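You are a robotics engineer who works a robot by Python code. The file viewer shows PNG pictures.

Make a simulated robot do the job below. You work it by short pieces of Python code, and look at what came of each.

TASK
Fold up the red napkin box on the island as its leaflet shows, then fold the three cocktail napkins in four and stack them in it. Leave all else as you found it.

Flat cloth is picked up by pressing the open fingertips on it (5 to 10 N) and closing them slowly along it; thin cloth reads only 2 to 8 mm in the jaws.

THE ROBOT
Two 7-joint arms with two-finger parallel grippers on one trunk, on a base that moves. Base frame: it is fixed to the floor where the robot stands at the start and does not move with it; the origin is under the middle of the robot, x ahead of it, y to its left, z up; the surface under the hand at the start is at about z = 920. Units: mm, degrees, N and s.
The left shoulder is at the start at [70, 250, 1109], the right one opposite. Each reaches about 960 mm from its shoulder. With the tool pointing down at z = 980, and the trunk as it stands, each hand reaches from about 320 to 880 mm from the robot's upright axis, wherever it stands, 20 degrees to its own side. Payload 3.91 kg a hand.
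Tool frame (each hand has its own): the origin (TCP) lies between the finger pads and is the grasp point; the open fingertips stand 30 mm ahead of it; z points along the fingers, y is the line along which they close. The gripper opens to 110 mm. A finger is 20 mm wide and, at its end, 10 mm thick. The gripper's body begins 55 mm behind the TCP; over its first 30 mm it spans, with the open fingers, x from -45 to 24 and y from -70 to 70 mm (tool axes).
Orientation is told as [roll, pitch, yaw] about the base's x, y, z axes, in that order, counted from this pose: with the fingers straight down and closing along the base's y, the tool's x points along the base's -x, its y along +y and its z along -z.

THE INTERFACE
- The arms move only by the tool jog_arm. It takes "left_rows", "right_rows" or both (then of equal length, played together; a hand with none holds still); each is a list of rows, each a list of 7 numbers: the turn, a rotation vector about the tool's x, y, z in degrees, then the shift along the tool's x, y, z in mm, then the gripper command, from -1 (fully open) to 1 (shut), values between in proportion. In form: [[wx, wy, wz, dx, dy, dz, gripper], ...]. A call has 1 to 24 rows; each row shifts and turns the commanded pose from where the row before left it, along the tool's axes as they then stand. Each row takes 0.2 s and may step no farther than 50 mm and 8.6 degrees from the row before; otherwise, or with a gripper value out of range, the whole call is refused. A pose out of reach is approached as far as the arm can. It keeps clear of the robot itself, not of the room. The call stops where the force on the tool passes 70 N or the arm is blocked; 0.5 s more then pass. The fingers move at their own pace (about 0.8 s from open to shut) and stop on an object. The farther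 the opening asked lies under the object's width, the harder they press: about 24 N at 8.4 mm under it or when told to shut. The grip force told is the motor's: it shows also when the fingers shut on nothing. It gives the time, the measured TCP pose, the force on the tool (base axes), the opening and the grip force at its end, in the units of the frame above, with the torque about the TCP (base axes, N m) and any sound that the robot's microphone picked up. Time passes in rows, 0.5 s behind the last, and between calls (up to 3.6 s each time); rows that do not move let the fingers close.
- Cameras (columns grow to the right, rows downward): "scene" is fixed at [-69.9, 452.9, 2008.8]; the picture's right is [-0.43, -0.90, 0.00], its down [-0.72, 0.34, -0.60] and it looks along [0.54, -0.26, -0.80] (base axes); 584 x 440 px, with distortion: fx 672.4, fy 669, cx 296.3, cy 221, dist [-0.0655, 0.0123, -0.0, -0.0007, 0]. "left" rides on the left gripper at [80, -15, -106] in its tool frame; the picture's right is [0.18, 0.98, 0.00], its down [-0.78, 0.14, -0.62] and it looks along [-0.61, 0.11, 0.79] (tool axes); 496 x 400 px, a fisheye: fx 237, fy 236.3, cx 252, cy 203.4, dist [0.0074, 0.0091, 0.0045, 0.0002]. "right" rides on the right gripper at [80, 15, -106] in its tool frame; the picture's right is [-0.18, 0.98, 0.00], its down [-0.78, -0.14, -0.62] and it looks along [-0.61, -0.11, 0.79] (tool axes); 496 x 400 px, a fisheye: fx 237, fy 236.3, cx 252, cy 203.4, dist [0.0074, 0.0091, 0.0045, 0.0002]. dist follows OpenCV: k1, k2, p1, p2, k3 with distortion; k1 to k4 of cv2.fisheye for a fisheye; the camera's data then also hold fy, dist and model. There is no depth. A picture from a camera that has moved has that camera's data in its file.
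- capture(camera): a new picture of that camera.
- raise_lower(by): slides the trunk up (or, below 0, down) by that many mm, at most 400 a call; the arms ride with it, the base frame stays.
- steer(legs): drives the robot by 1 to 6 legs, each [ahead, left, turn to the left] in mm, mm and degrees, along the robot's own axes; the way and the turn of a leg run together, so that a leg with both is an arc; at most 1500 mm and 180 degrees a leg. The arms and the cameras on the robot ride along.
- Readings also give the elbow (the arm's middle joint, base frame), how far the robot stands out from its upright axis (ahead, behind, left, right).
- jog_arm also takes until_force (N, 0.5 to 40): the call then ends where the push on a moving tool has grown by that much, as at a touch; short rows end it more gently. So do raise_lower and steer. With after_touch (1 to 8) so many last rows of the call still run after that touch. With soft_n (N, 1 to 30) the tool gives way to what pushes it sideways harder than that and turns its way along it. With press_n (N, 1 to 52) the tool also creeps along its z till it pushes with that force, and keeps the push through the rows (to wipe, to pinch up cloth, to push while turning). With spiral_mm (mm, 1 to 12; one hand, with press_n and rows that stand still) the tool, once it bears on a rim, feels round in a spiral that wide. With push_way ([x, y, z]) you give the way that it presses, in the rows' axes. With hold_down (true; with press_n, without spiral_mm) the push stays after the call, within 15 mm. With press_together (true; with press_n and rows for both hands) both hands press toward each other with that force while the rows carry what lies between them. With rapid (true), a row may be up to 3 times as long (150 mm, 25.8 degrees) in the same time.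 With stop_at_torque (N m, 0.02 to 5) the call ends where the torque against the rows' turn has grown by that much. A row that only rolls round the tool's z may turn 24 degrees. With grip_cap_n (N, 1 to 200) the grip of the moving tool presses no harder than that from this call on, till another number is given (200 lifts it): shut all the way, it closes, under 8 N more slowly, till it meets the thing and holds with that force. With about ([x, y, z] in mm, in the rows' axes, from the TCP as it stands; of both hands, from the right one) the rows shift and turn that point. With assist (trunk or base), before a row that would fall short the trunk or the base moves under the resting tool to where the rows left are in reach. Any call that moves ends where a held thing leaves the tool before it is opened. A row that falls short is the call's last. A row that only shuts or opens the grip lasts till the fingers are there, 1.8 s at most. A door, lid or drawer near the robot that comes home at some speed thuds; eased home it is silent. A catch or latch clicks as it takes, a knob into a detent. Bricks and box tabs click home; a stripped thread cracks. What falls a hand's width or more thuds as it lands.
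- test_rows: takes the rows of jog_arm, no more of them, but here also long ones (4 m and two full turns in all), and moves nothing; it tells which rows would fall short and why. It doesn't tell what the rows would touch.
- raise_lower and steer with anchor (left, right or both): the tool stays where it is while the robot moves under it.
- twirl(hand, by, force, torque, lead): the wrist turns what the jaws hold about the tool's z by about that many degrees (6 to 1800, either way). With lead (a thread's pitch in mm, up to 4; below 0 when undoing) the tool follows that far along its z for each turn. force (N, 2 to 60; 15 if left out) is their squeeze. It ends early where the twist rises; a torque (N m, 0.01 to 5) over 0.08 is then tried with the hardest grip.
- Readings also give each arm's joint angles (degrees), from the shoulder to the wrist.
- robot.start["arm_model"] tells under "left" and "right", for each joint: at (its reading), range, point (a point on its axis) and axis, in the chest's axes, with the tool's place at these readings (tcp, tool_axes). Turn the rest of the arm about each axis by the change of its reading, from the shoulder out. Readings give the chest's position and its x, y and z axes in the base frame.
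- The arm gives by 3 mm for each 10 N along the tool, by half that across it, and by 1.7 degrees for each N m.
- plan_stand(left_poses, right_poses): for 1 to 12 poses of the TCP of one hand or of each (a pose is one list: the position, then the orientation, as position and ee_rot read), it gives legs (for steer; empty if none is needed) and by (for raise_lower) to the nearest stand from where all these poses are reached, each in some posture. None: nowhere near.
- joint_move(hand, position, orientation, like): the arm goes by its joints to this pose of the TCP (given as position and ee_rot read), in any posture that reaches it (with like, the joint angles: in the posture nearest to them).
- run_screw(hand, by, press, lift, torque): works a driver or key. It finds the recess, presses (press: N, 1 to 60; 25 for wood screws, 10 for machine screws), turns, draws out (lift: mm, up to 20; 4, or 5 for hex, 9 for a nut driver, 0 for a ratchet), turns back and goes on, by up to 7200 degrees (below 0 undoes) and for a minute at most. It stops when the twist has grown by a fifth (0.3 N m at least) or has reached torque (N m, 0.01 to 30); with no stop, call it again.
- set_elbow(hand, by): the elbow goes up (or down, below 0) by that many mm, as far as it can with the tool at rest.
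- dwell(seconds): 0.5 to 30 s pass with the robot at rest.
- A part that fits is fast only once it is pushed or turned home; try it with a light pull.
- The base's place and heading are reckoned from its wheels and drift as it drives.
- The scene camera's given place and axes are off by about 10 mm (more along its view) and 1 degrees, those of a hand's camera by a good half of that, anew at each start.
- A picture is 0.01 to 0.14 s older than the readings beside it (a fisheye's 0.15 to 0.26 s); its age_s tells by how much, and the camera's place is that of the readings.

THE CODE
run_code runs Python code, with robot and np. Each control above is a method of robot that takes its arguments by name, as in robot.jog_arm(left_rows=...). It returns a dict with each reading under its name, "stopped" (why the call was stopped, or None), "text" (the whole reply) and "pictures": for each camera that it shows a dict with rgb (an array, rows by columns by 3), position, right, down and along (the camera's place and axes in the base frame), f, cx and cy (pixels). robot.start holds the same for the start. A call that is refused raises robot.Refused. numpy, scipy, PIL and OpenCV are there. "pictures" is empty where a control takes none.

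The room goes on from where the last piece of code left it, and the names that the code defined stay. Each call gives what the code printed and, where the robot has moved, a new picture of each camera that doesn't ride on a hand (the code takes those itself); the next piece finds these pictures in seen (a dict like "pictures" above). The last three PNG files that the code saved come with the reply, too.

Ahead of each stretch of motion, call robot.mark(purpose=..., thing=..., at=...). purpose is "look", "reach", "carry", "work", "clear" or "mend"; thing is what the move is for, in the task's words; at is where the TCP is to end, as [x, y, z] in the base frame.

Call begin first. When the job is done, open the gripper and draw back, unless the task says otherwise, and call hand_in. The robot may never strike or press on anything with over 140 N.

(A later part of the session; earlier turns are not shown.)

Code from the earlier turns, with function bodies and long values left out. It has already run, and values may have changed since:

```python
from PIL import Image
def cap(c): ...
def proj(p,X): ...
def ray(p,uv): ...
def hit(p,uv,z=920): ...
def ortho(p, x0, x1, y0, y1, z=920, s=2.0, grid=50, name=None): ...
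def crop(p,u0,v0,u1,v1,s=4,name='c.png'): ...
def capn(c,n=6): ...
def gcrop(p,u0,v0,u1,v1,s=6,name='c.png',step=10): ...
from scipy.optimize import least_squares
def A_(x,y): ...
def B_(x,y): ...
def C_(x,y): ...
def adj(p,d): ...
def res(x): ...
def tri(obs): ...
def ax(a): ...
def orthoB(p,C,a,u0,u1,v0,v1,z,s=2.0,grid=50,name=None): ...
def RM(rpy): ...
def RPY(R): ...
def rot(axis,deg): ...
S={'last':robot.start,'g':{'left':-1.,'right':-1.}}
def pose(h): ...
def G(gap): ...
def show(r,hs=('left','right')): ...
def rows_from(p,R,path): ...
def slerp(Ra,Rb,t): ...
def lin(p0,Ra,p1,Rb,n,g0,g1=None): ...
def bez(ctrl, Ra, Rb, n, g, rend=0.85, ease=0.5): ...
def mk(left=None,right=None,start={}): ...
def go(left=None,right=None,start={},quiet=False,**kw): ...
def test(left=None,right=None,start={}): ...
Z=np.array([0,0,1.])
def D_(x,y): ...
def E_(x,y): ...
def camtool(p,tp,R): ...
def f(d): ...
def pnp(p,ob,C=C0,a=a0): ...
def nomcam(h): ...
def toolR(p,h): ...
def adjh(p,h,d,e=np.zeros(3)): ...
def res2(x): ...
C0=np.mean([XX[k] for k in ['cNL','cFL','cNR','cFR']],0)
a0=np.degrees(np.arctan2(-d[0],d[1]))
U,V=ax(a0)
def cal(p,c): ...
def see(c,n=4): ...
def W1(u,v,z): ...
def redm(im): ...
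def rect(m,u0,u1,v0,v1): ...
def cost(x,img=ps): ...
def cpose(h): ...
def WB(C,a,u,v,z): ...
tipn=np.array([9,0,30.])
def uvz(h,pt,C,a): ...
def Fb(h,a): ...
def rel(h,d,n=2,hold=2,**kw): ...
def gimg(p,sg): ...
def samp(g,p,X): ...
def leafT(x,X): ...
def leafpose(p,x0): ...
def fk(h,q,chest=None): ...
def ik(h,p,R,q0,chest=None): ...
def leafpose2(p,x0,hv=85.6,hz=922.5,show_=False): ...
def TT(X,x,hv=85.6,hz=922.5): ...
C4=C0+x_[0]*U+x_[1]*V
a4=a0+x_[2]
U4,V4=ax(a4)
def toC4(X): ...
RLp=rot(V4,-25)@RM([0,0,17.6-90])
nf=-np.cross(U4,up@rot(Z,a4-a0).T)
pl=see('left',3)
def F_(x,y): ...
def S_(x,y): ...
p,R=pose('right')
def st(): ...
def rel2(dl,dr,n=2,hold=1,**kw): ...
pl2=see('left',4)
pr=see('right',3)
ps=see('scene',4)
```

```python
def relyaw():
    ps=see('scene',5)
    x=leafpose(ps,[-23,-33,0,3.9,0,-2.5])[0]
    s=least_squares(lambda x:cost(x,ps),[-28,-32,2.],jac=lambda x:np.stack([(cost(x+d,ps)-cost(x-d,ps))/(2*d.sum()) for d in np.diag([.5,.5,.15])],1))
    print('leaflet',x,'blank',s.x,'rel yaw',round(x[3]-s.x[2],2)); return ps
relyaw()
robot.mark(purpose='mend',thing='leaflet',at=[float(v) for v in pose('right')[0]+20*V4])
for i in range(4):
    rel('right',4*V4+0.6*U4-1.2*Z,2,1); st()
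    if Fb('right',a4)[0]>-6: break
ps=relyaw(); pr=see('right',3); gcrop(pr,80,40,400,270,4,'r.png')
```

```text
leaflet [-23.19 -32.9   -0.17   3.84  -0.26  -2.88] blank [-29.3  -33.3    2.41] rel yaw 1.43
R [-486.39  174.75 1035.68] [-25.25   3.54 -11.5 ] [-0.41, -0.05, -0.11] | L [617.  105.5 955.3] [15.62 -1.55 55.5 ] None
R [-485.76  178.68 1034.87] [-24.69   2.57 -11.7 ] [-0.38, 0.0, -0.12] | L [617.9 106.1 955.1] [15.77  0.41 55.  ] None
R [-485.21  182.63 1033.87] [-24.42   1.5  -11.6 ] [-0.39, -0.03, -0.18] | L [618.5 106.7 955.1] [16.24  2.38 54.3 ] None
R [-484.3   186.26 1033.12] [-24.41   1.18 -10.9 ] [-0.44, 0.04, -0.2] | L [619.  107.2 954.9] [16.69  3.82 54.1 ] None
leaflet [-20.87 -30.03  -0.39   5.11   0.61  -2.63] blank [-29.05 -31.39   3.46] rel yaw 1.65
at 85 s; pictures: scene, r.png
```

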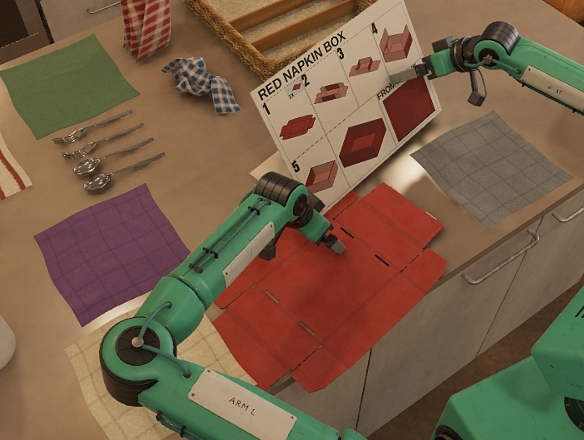

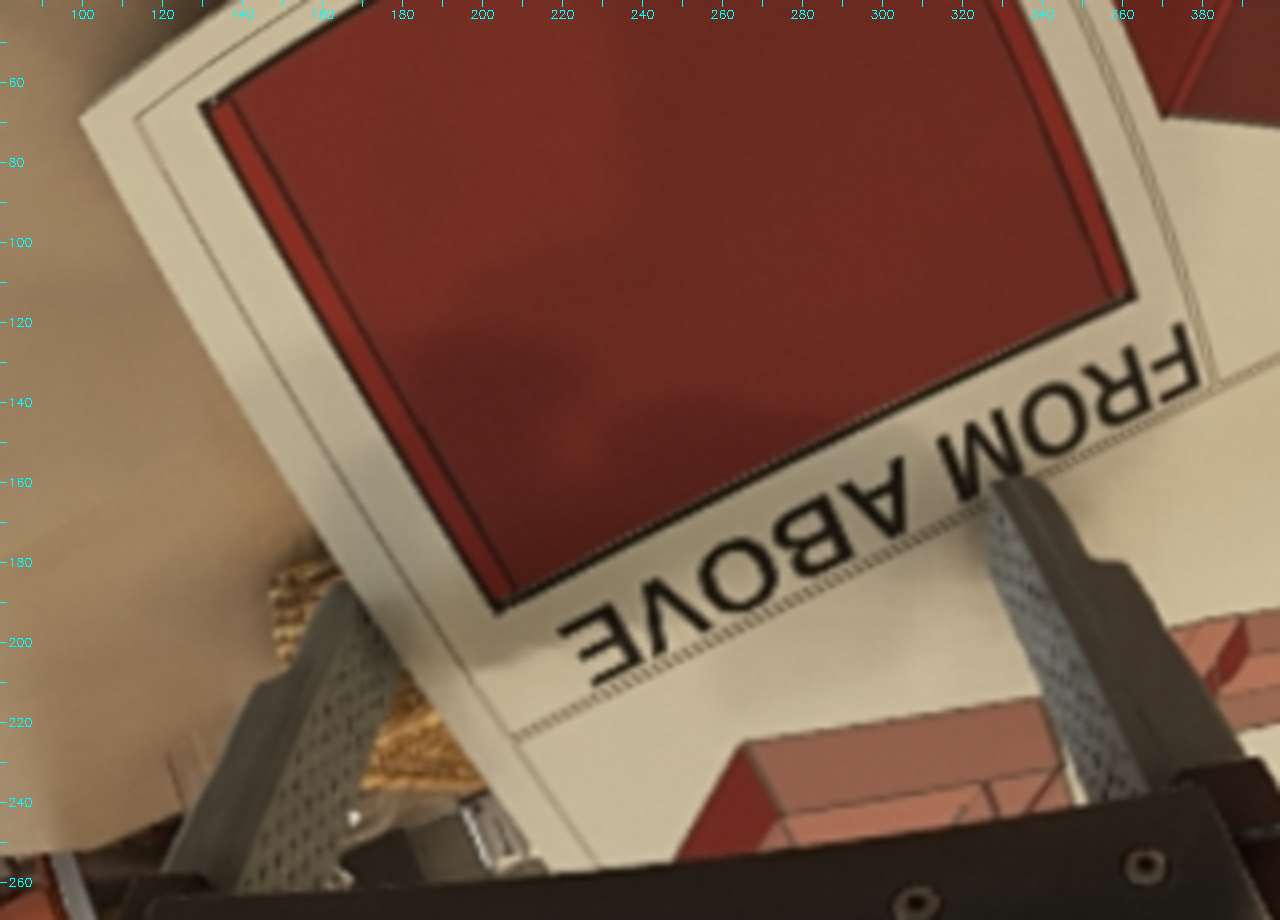

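```python
for i in range(5):
    rel('right',6*V4+1.2*U4-1.0*Z,2,1); st()
    if Fb('right',a4)[0]>-6: break
print(S['last']['left_moment'],S['last']['left_ee_rot'])
ps=relyaw(); pl3=see('left',4)
Image.fromarray(np.vstack([gcrop(pl2,220,150,400,260,7,'l.png'),gcrop(pl3,220,150,400,260,7,'l.png')])).save('l.png')
```

```text
R [-482.9   192.74 1032.54] [-24.92  -0.38 -10.1 ] [-0.34, -0.02, 0.1] | L [620.3 108.  955. ] [17.12  7.37 53.6 ] None
R [-481.27  198.7  1031.95] [-23.84  -1.91  -9.3 ] [-0.25, -0.1, 0.38] | L [621.2 108.5 954.9] [16.5  10.01 52.6 ] None
R [-479.41  205.12 1031.47] [-23.72  -3.14  -9.3 ] [-0.15, -0.23, 0.7] | L [622.1 108.8 954.8] [16.5  12.99 52.1 ] None
R [-477.3   211.66 1031.25] [-22.85  -4.1   -9.1 ] [-0.08, -0.29, 1.04] | L [622.4 109.2 954.5] [16.39 15.07 51.9 ] None
R [-475.34  217.62 1030.17] [-21.39  -5.81  -9.1 ] [0.03, -0.41, 1.37] | L [622.9 109.6 954.3] [16.39 16.87 51.3 ] None
[0.18, 0.88, 0.19] [0.0, -26.3, -71.2]
leaflet [-15.78 -23.9   -1.4    8.62   0.33  -2.26] blank [-28.85 -28.41   6.29] rel yaw 2.33
at 90 s; pictures: scene, l.png
```

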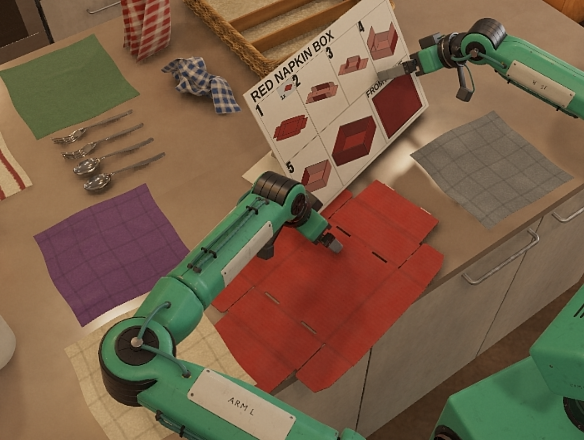

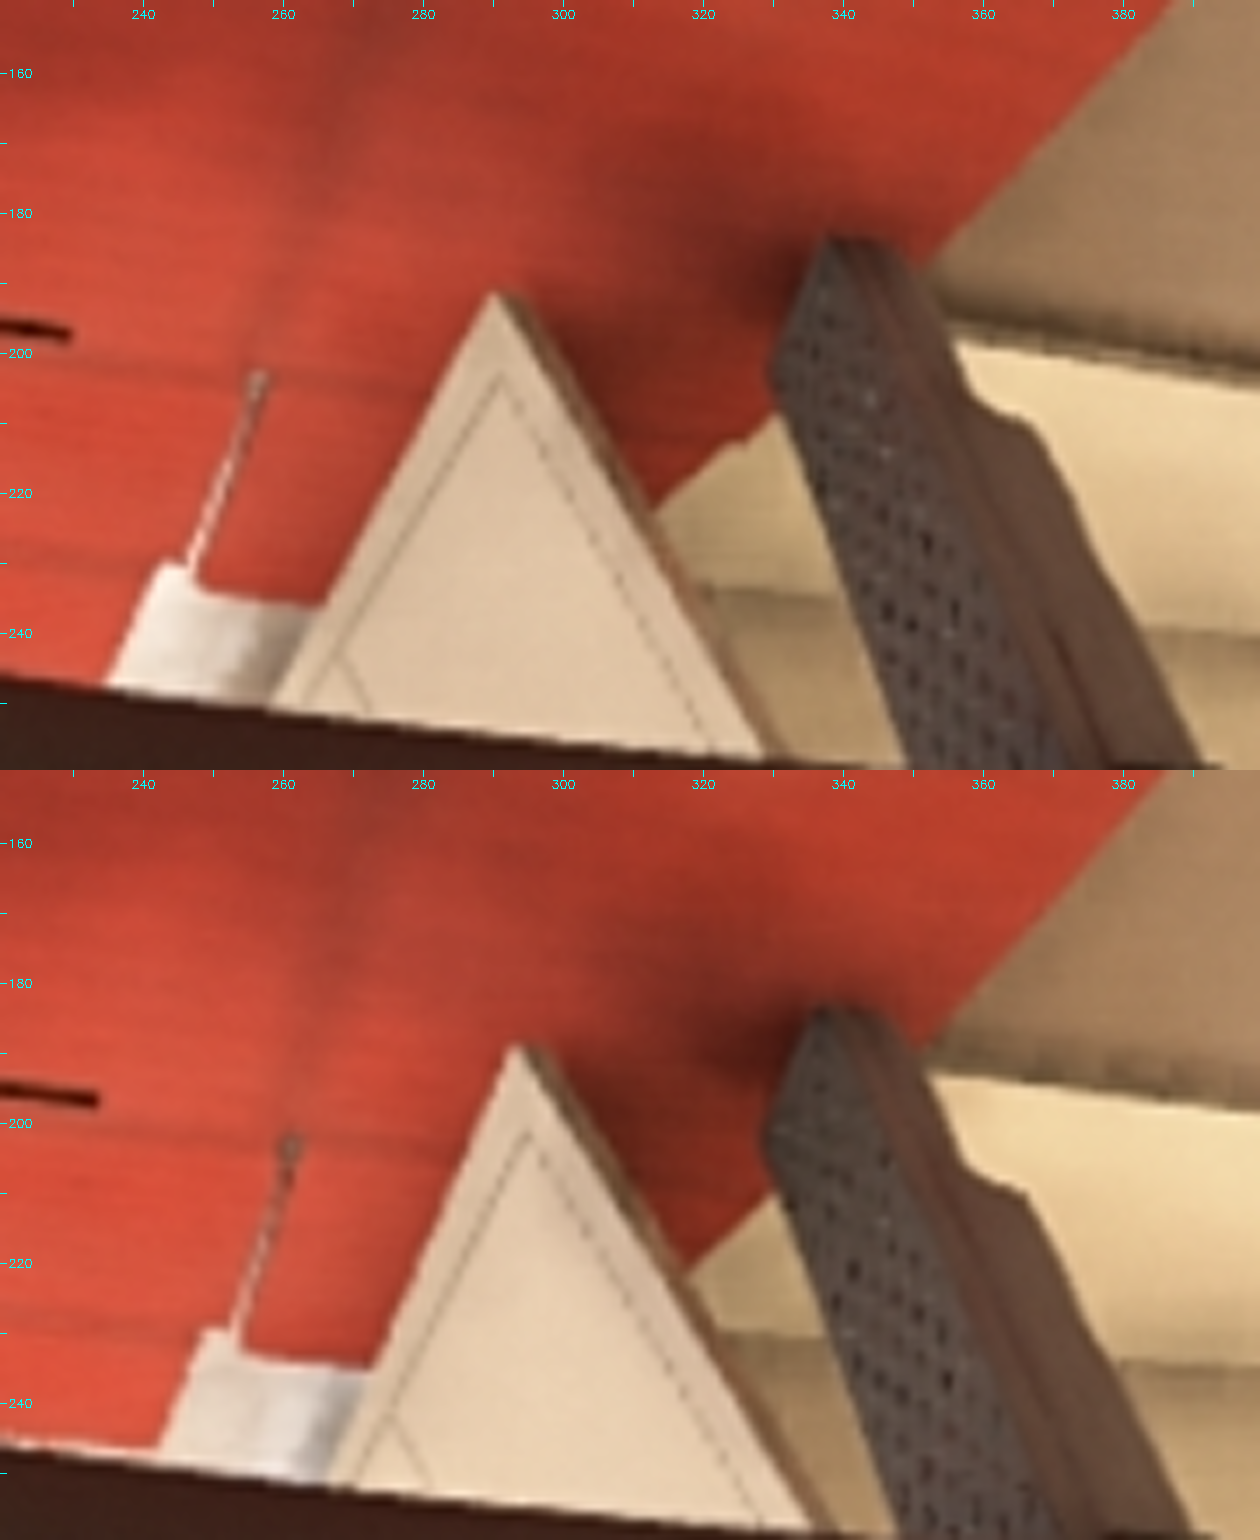

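```python
for i in range(2):
    r=robot.dwell(seconds=4); S['last']=r; st()
ps=relyaw(); pl4=see('left',4)
Image.fromarray(np.vstack([gcrop(pl3,220,150,400,260,7,'l.png'),gcrop(pl4,220,150,400,260,7,'l.png')])).save('l.png')
```

```text
R [-474.77  218.8  1030.28] [-21.27  -2.58  -9.9 ] [-0.11, -0.47, 1.37] | L [622.5 109.4 954. ] [16.39 15.39 51.3 ] None
R [-474.59  218.93 1030.24] [-21.28  -1.95 -10.  ] [-0.1, -0.48, 1.4] | L [622.  109.2 954. ] [16.93 13.88 51.3 ] None
leaflet [-15.55 -25.63  -1.72   9.21   0.1   -2.11] blank [-28.09 -29.4    6.22] rel yaw 2.99
at 98 s; pictures: scene, l.png
```

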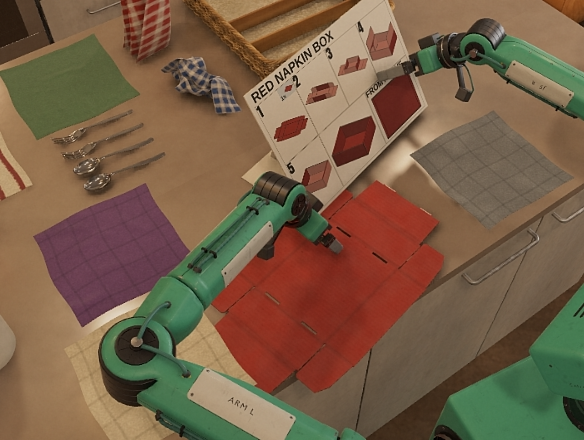

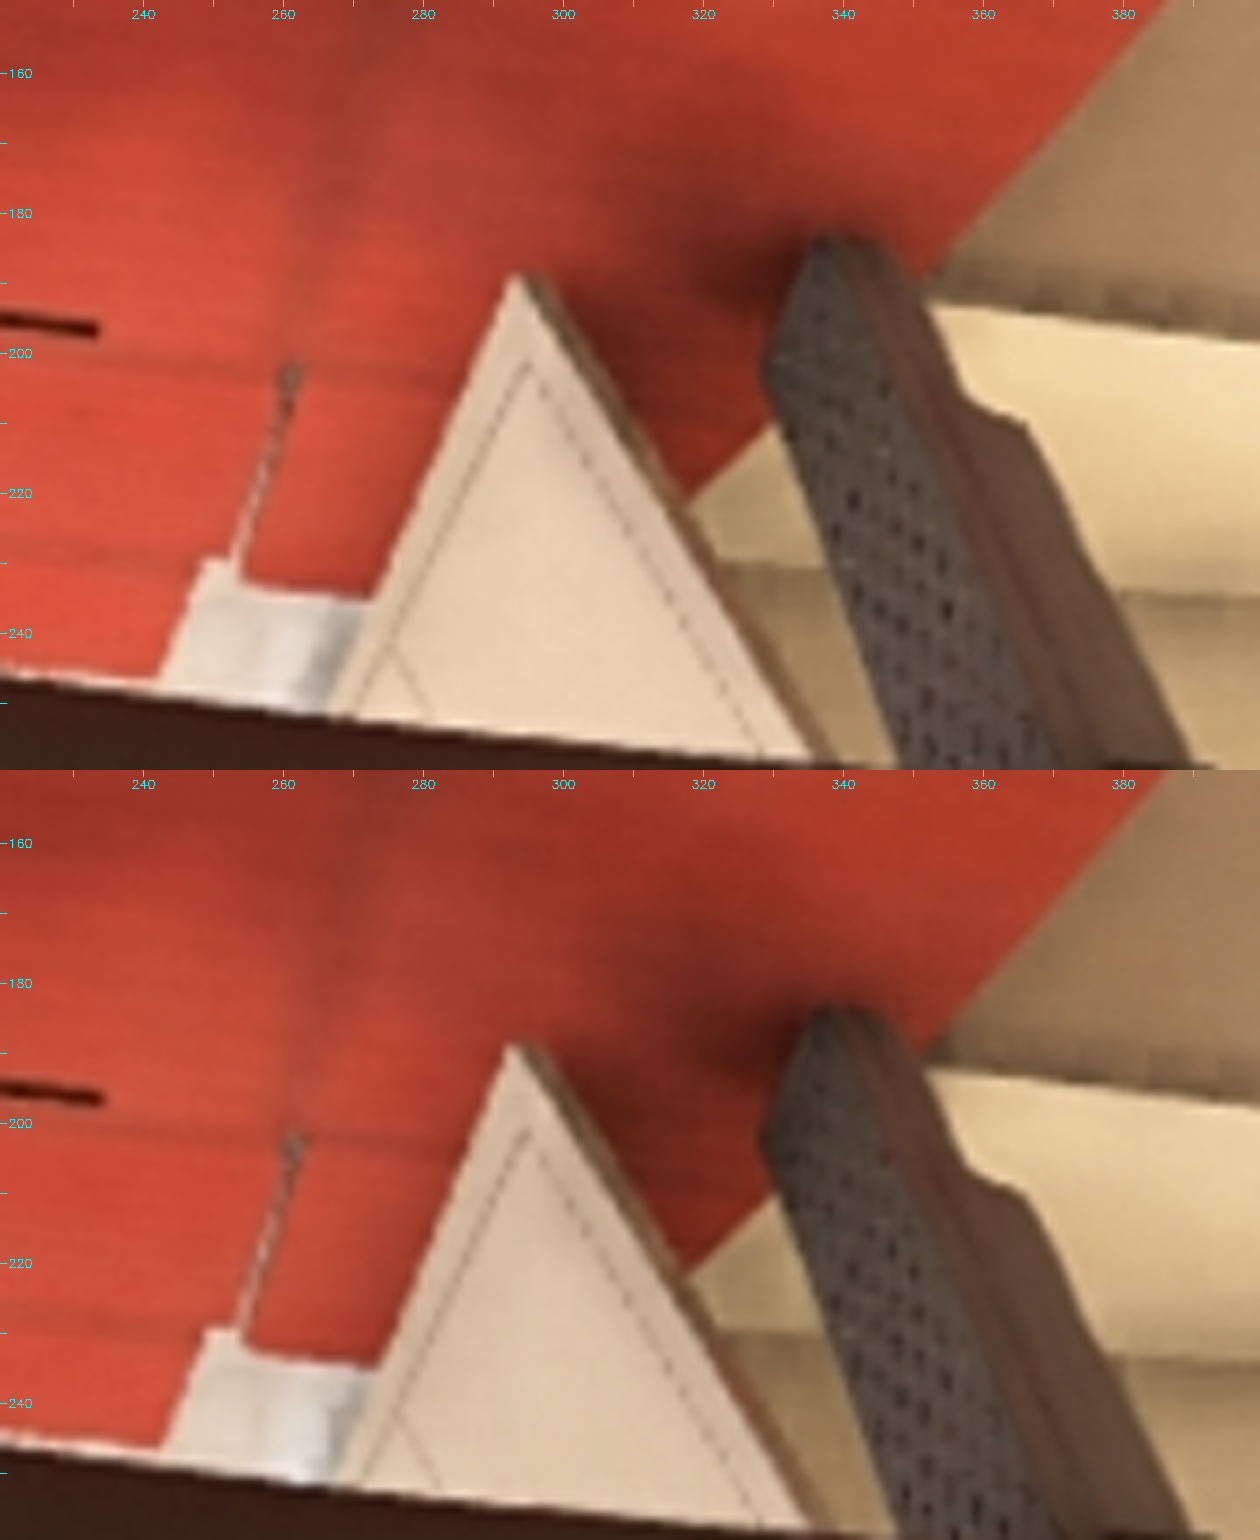

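```python
import time; T0=time.time()
robot.mark(purpose='mend',thing='leaflet',at=[float(v) for v in pose('right')[0]-50*V4-20*U4-20*Z])
rel2(19*Z,-11*U4-21*Z-3*V4,5,1); st()
p,R=pose('right'); piv=pose('left')[0]+RLp@np.array([9,0,30.]); piv[2]=p[2]
path=[]
for t in np.arange(1,9)/8:
    Rz=rot(Z,-7.0*(0.5*t+0.5*(3*t*t-2*t**3))); path.append((piv+Rz@(p-piv),Rz@R,-1.))
if Fb('right',a4)[0]<-3: go(right=path,quiet=True); st()
ps=relyaw(); print('wall s',time.time()-T0)
```

```text
R [-477.74  217.7  1016.09] [-8.85 -0.18  3.4 ] [0.37, -0.37, 0.84] | L [618.6 104.9 953.7] [ 4.75  4.24 10.4 ] None
R [-485.44  163.37 1014.81] [-0.13  0.38  0.4 ] [-0.02, 0.08, 0.0] | L [617.6 105.  953.2] [ 3.13  1.64 11.2 ] None
leaflet [-14.86 -28.41  -2.59   7.97  -0.32  -0.09] blank [-21.97 -31.43   4.74] rel yaw 3.23
wall s 33.88933348655701
at 101 s; pictures: scene
```

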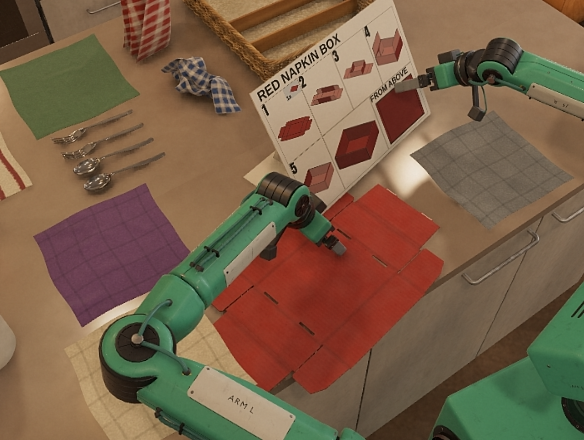

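```python
C5=C0-21.97*U-31.43*V; a5=a0+4.3; U5,V5=ax(a5)
pR,RR=pose('right')
Rh=rot(U5,-6)@RM([0,0,a5-2])
th=WB(C5,a5,-218,90,929)-Rh@tipn
path=bez([pR,pR-50*V5+10*Z,th-15*V5+70*Z-60*U5,th+30*Z,th],RR,Rh,13,lambda t:-1. if t<0.3 else 1.)
robot.mark(purpose='mend',thing='red napkin box',at=[float(v) for v in th])
r=robot.test_rows(**mk(None,path)); print(r['text'])
if 'every row' in r['text']:
    go(right=path); pr=see('right',3)
    orthoB(pr,C5,a5,-300,-60,20,140,923,s=6,grid=10,name='a.png'); print(uvz('right',tipn,C5,a5))
```

```text
every row is in reach
t 104.7 stopped: None
  left p [617.7, 104.8, 953.2] rpy [0.4, -26.2, -72.6] F [1.1, 1.6, 11.6] M [0.08, 0.2, -0.2] gap 109.9 gf 0.1 
     q [100.5, 39.9, -101.7, 100.9, 102.9, -58.0, -14.7] elb [384.9, 492.0, 1165.0]
  right p [684.7, -47.5, 959.8] rpy [0.0, -5.9, 17.7] F [0.0, -0.1, 0.5] M [0.01, 0.02, 0.0] gap 0.0 gf 17.6 
     q [98.5, 18.7, -97.1, 77.8, -85.3, 82.9, -138.9] elb [452.1, -358.9, 1165.0]
   right joints allow a turn about the tool's z of: [310.0, -30.0]
[-218.81   90.14  929.03]
at 105 s; pictures: scene, a.png
```

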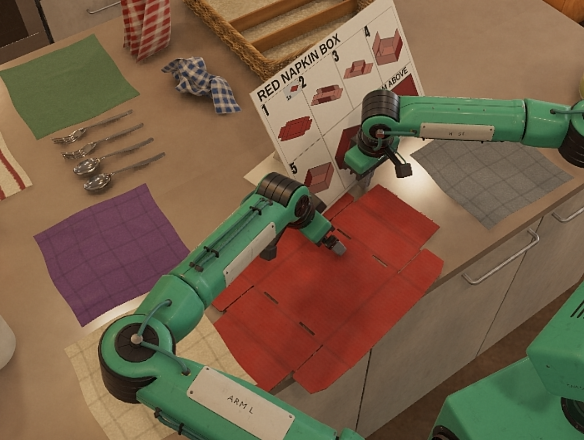

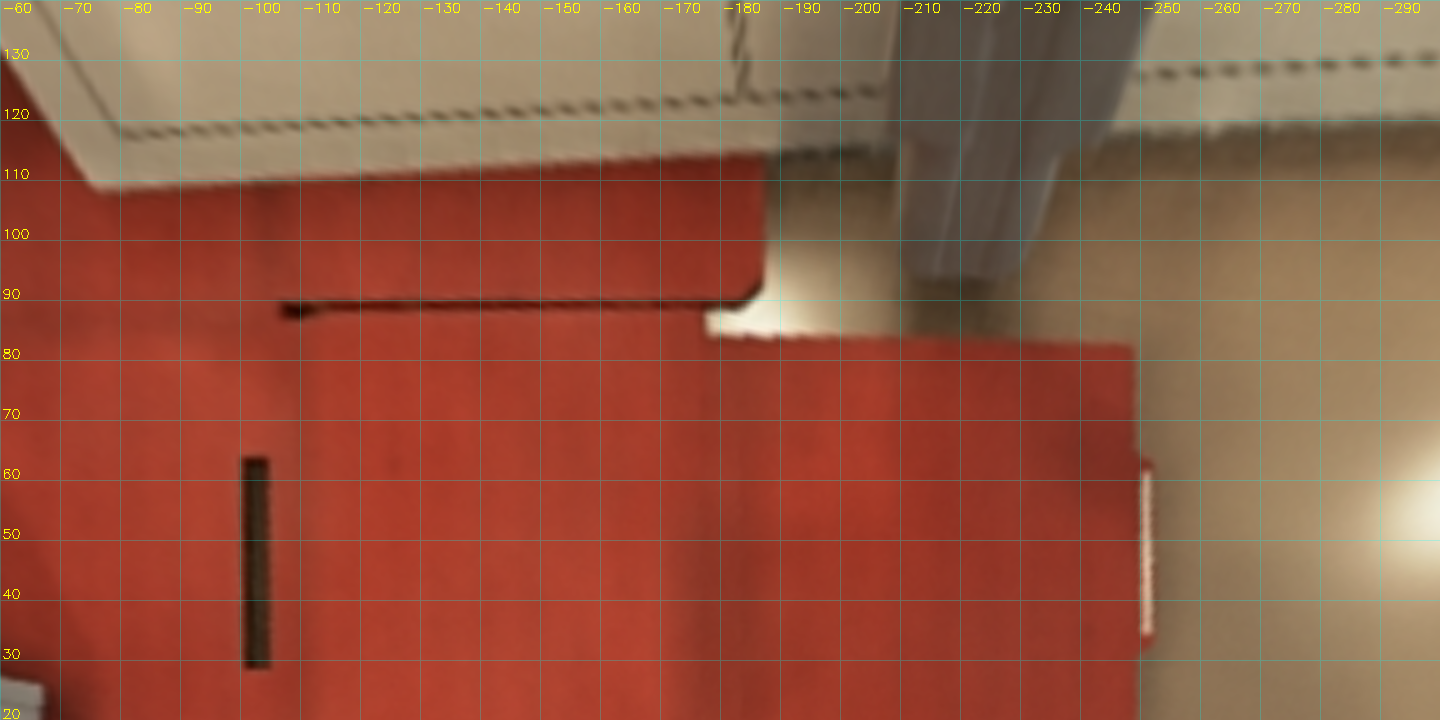

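```python
pR,RR=pose('right'); pL,RL=cpose('left')
dz=920.2-uvz('right',tipn,C5,a5)[2]
q0=pR+dz*Z-2*V5; q1=q0-17*V5; q2=q1-18*V5
pathR=lin(pR,RR,q0,RR,3,1.)+lin(q0,RR,q1,RR,4,1.)+[(q1,RR,1.)]+lin(q1,RR,q2,RR,5,1.)
C6=C5-14*V5+4*U5; a6=a0-1; 
RL6=rot(ax(a6)[1],-30)@RM([0,0,a6-90]); edgeL=np.array([9,0,30.])
tL=WB(C6,a6,-84,-20,934)-RL6@edgeL
pathL=[(pL,RL,-1.)]*6+bez([pL,pL+45*Z,tL+35*Z,tL],RL,RL6,7,G(100))
robot.mark(purpose='mend',thing='red napkin box',at=[float(v) for v in q2])
r=robot.test_rows(**mk(pathL,pathR,{'left':(pL,RL)})); print(r['text'])
if 'every row' in r['text']:
    go(pathL,pathR,start={'left':(pL,RL)}); pr=see('right',3); pl=see('left',3); ps=see('scene',3)
    orthoB(pr,C6,a6,-300,-20,0,160,923,s=5,grid=10,name='a.png')
    orthoB(pl,C6,a6,-250,100,-170,170,923,s=3.5,name='b.png')
    orthoB(ps,C0,a0,-560,400,-250,330,923,s=1.6,name='c.png')
```

```text
every row is in reach
t 108.4 stopped: None
  left p [505.7, 44.5, 964.0] rpy [-0.4, -29.7, -75.1] F [0.9, -0.4, 0.2] M [0.11, 0.11, -0.1] gap 99.8 gf 0.0 
     q [103.7, 39.6, -102.3, 119.3, 95.9, -52.2, 3.4] elb [383.1, 490.0, 1181.0]
  right p [649.8, -60.0, 950.2] rpy [0.1, -5.9, 17.7] F [0.0, -0.1, 0.1] M [0.01, 0.01, 0.0] gap 0.0 gf 17.2 
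     q [98.5, 22.9, -97.4, 86.9, -86.3, 82.1, -134.0] elb [442.0, -387.1, 1162.8]
   left joints allow a turn about the tool's z of: [170.0, -170.0] | right joints allow a turn about the tool's z of: [310.0, -30.0]
at 108 s; pictures: scene, a.png, b.png, c.png
```

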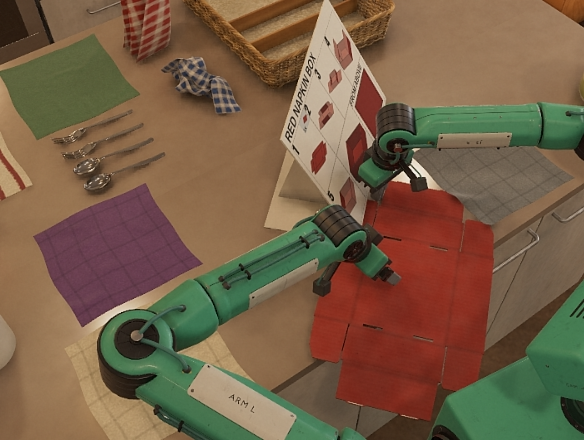

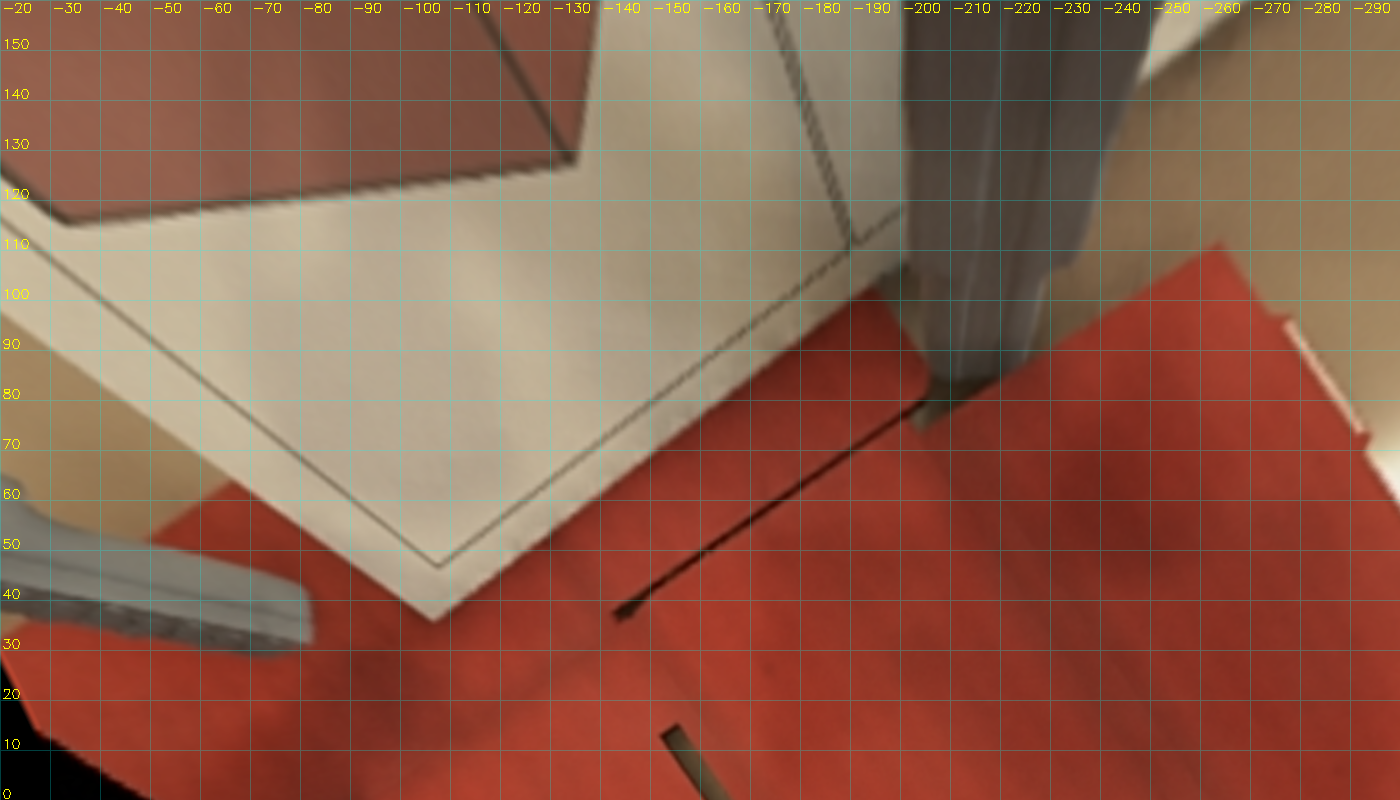

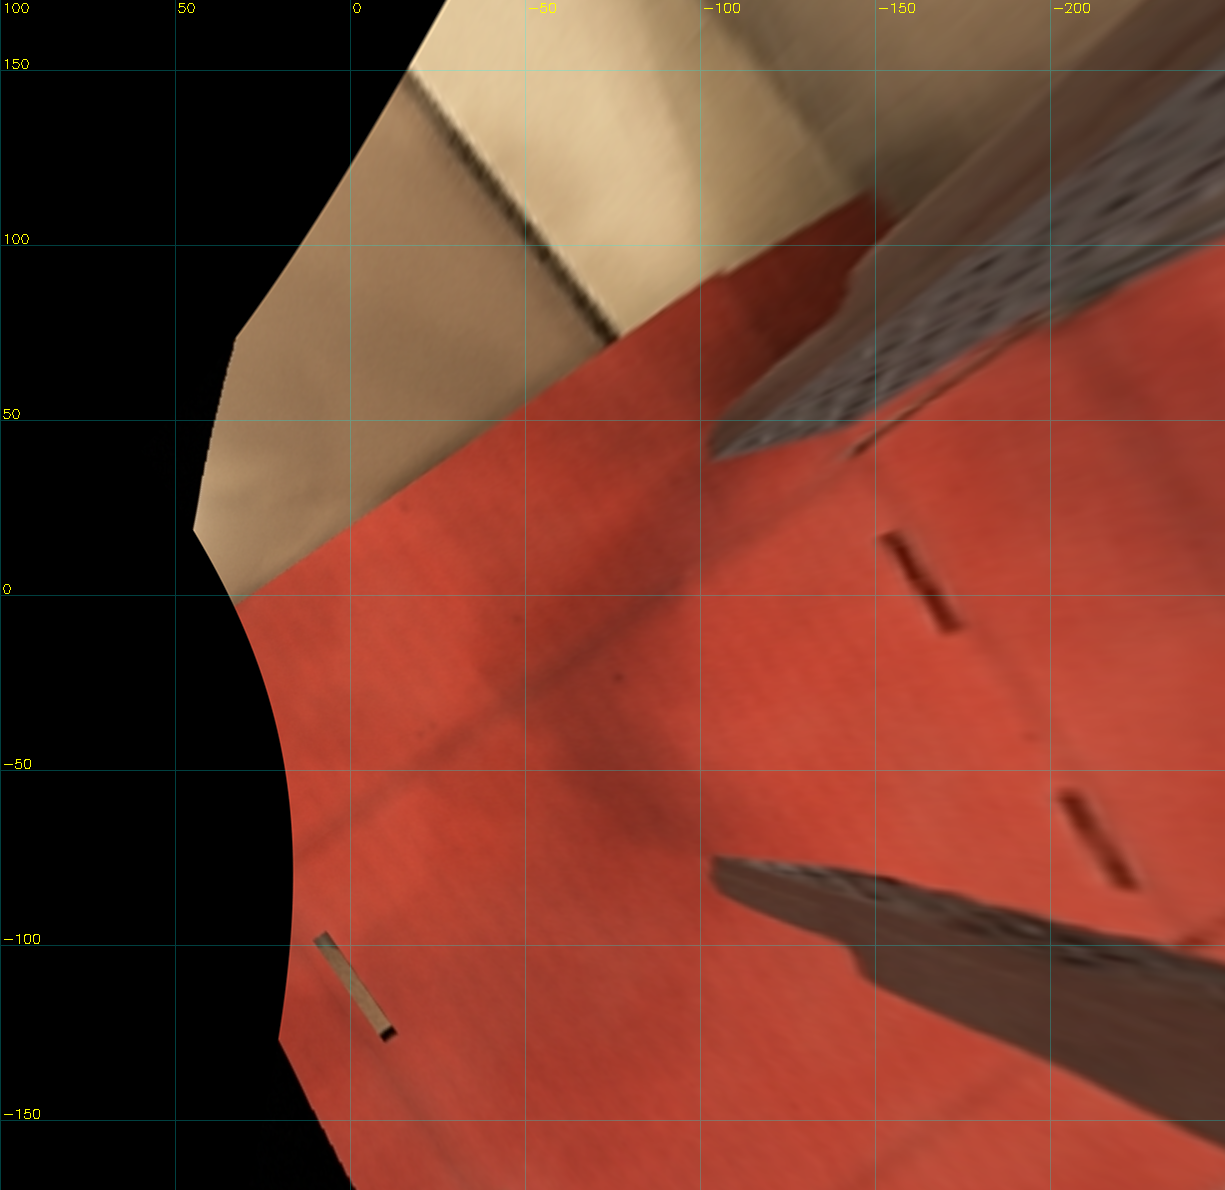

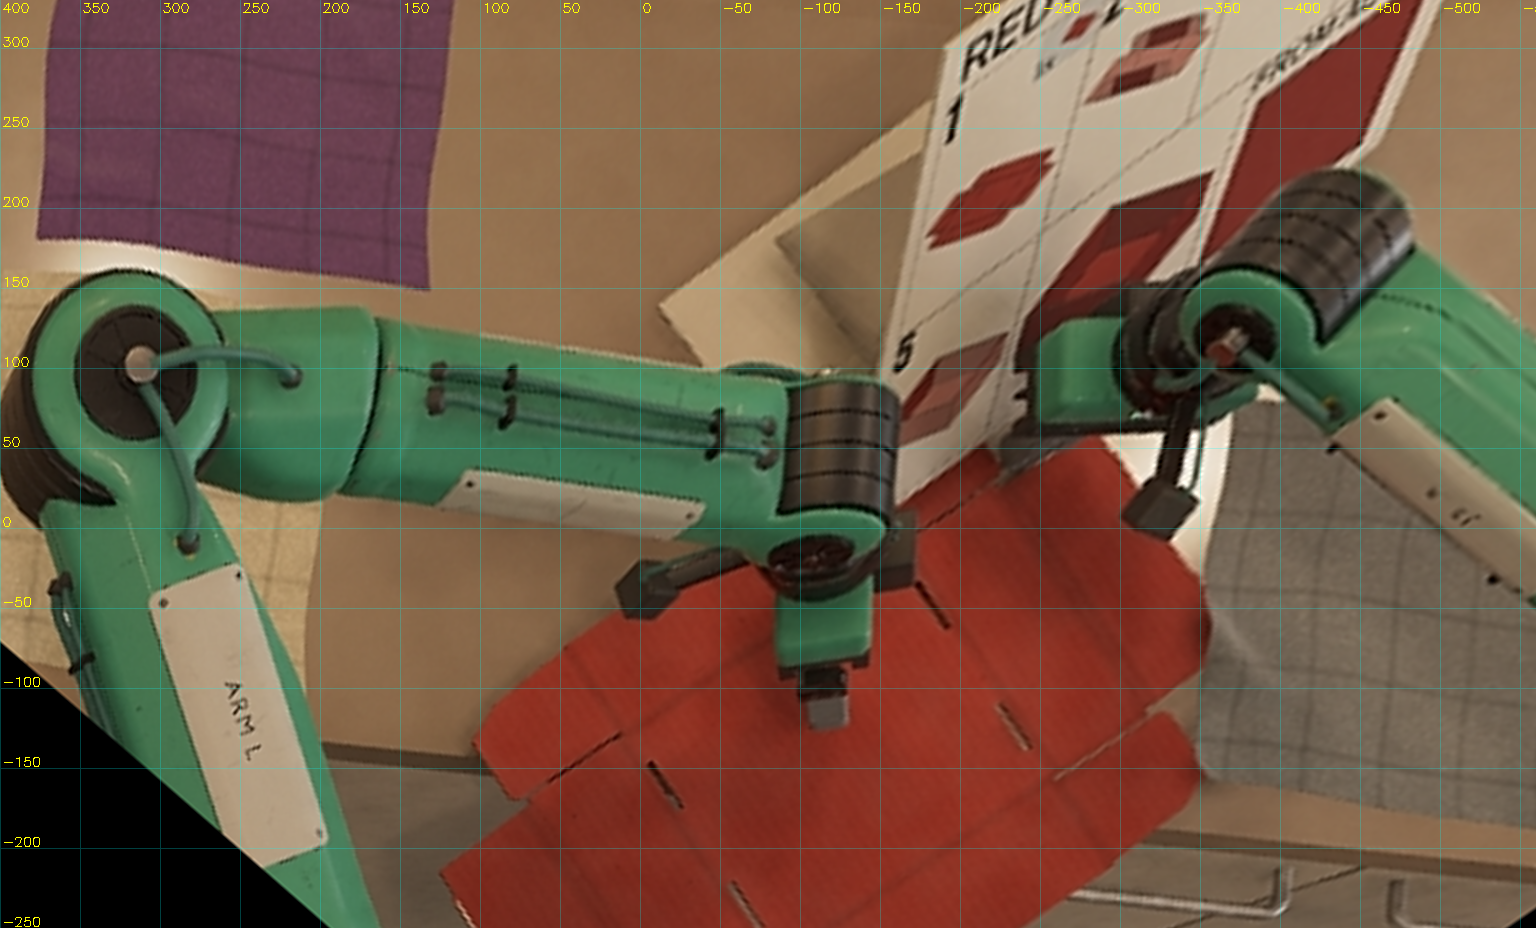

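```python
a7=a6+35; C7=WB(C6,a6,-105.5,-90.8,923); U7,V7=ax(a7)
pL,RL=pose('left'); pR,RR=pose('right')
RL7=rot(V7,-30)@RM([0,0,a7-90])
tL=WB(C7,a7,-86,-22,927)-RL7@edgeL
tR=WB(C0,a0,-335,-25,1015)
pathR=bez([pR,pR+45*Z-10*V7,tR+20*U],RR,rot(U,-6)@RM([0,0,a0]),6,lambda t:1. if t<.4 else G(50))
pathL=[(pL,RL,G(100))]*2+bez([pL,pL-60*V7+15*Z,tL+25*Z+10*U7,tL],RL,RL7,9,G(100))
# check: far finger against the card's corner on the way
for q,Q,_ in pathL[::2]:
    f=q+Q@np.array([-9,60,30.])-C7; print(round(f@U7),round(f@V7),round(f[2]))
robot.mark(purpose='mend',thing='red napkin box',at=[float(v) for v in tL])
r=robot.test_rows(**mk(pathL,pathR)); print(r['text'])
if 'every row' in r['text']:
    go(pathL,pathR); pl=see('left',3); orthoB(pl,C7,a7,-260,60,-170,170,923,s=3.5,name='b.png')
```

```text
-71 110 19
-68 105 21
-67 86 27
-76 62 31
-90 44 27
-102 38 13
every row is in reach
t 111.8 stopped: None
  left p [489.0, -68.6, 957.5] rpy [0.2, -30.0, -40.4] F [-0.2, 0.3, -0.2] M [0.0, 0.0, 0.0] gap 99.8 gf 0.1 
     q [106.4, 17.4, -103.5, 118.7, 70.8, -61.6, 68.8] elb [443.0, 351.0, 1215.2]
  right p [605.4, -155.0, 1015.0] rpy [0.1, -6.1, 15.9] F [0.3, 0.2, 0.3] M [-0.03, 0.05, -0.01] gap 49.9 gf 0.1 
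     q [104.7, 37.4, -95.3, 99.7, -82.5, 87.3, -133.9] elb [390.0, -477.0, 1192.0]
   left joints allow a turn about the tool's z of: [280.0, -140.0] | right joints allow a turn about the tool's z of: [310.0, -30.0]
at 112 s; pictures: scene, b.png
```

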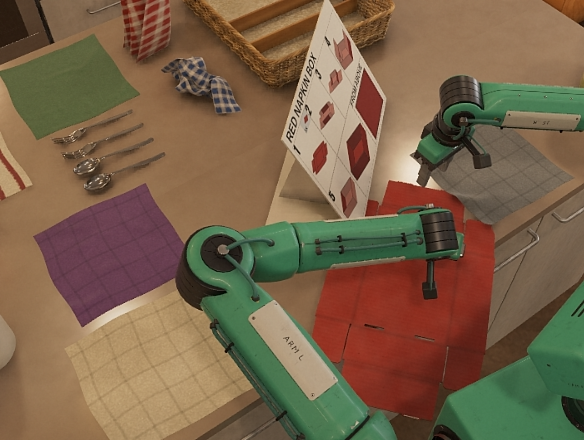

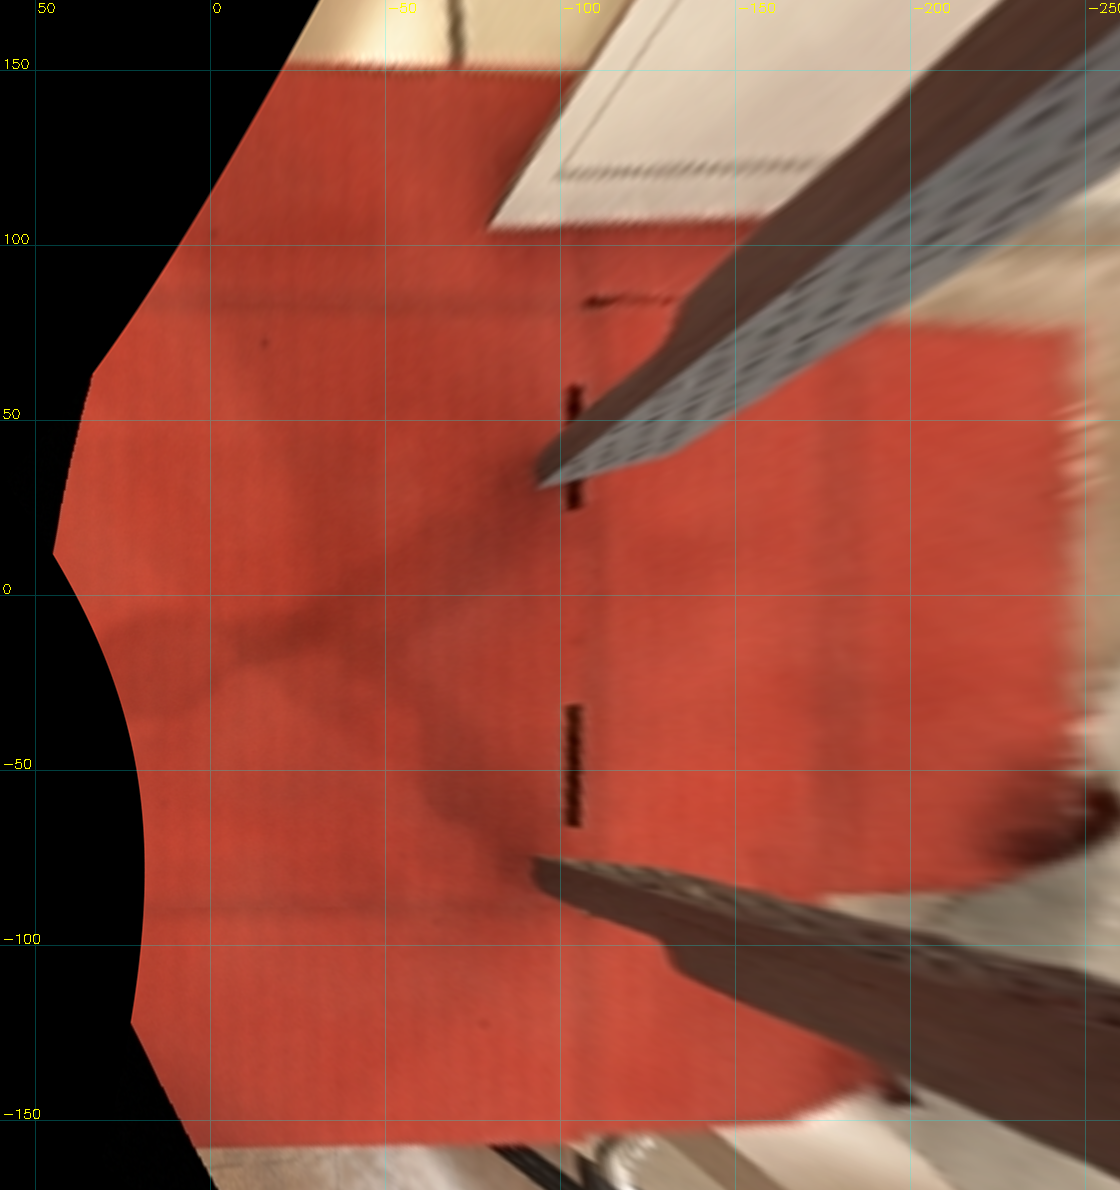

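```python
C7b=WB(C7,a7,-3,-3.5,923)
p,R=pose('left')
a8=a0-0.5; C8=C0-38*U-36*V; U8,V8=ax(a8)
Rz=rot(Z,a8-a7); pe=C8+Rz@(p-C7b); pe[2]=p[2]
robot.mark(purpose='mend',thing='red napkin box',at=[float(v) for v in pe])
go(left=[(p-3*Z,R,G(100))]*7,press_n=32,hold_down=True,push_way=[float(v) for v in R.T@(-Z)],quiet=True)
print(pose('left')[0],S['last']['left_contact_force'])
p,R=pose('left'); pe[2]=p[2]
path=[]
for t in np.arange(1,19)/18:
    s_=0.5*t+0.5*(3*t*t-2*t**3); path.append((p+(pe-p)*s_,rot(Z,(a8-a7-1.0)*s_)@R,G(100)))
go(left=path,press_n=32,hold_down=True,push_way=[float(v) for v in R.T@(-Z)])
pl=see('left',3); ps=see('scene',3)
orthoB(pl,C8,a8,-260,60,-170,170,923,s=3.5,name='b.png')
orthoB(ps,C0,a0,-620,400,-250,330,923,s=1.6,name='c.png')
```

```text
[488.7 -68.3 952.4] [0.2, 2.3, 31.9]
t 117.3 stopped: None
  left p [518.9, 26.1, 951.8] rpy [-0.1, -31.8, -75.4] F [-4.0, -11.1, 30.6] M [-0.31, -0.11, 0.02] gap 99.0 gf 0.0 
     q [101.4, 37.3, -102.8, 116.3, 94.2, -48.9, 2.7] elb [394.0, 476.9, 1170.9]
  right p [604.1, -156.1, 1015.7] rpy [0.1, -6.2, 15.9] F [0.4, 0.1, -0.1] M [-0.01, 0.05, 0.0] gap 49.9 gf 0.0 
     q [104.5, 37.3, -95.3, 99.3, -82.5, 87.2, -134.2] elb [390.0, -476.0, 1191.1]
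   left joints allow a turn about the tool's z of: [170.0, -170.0]
at 117 s; pictures: scene, b.png, c.png
```

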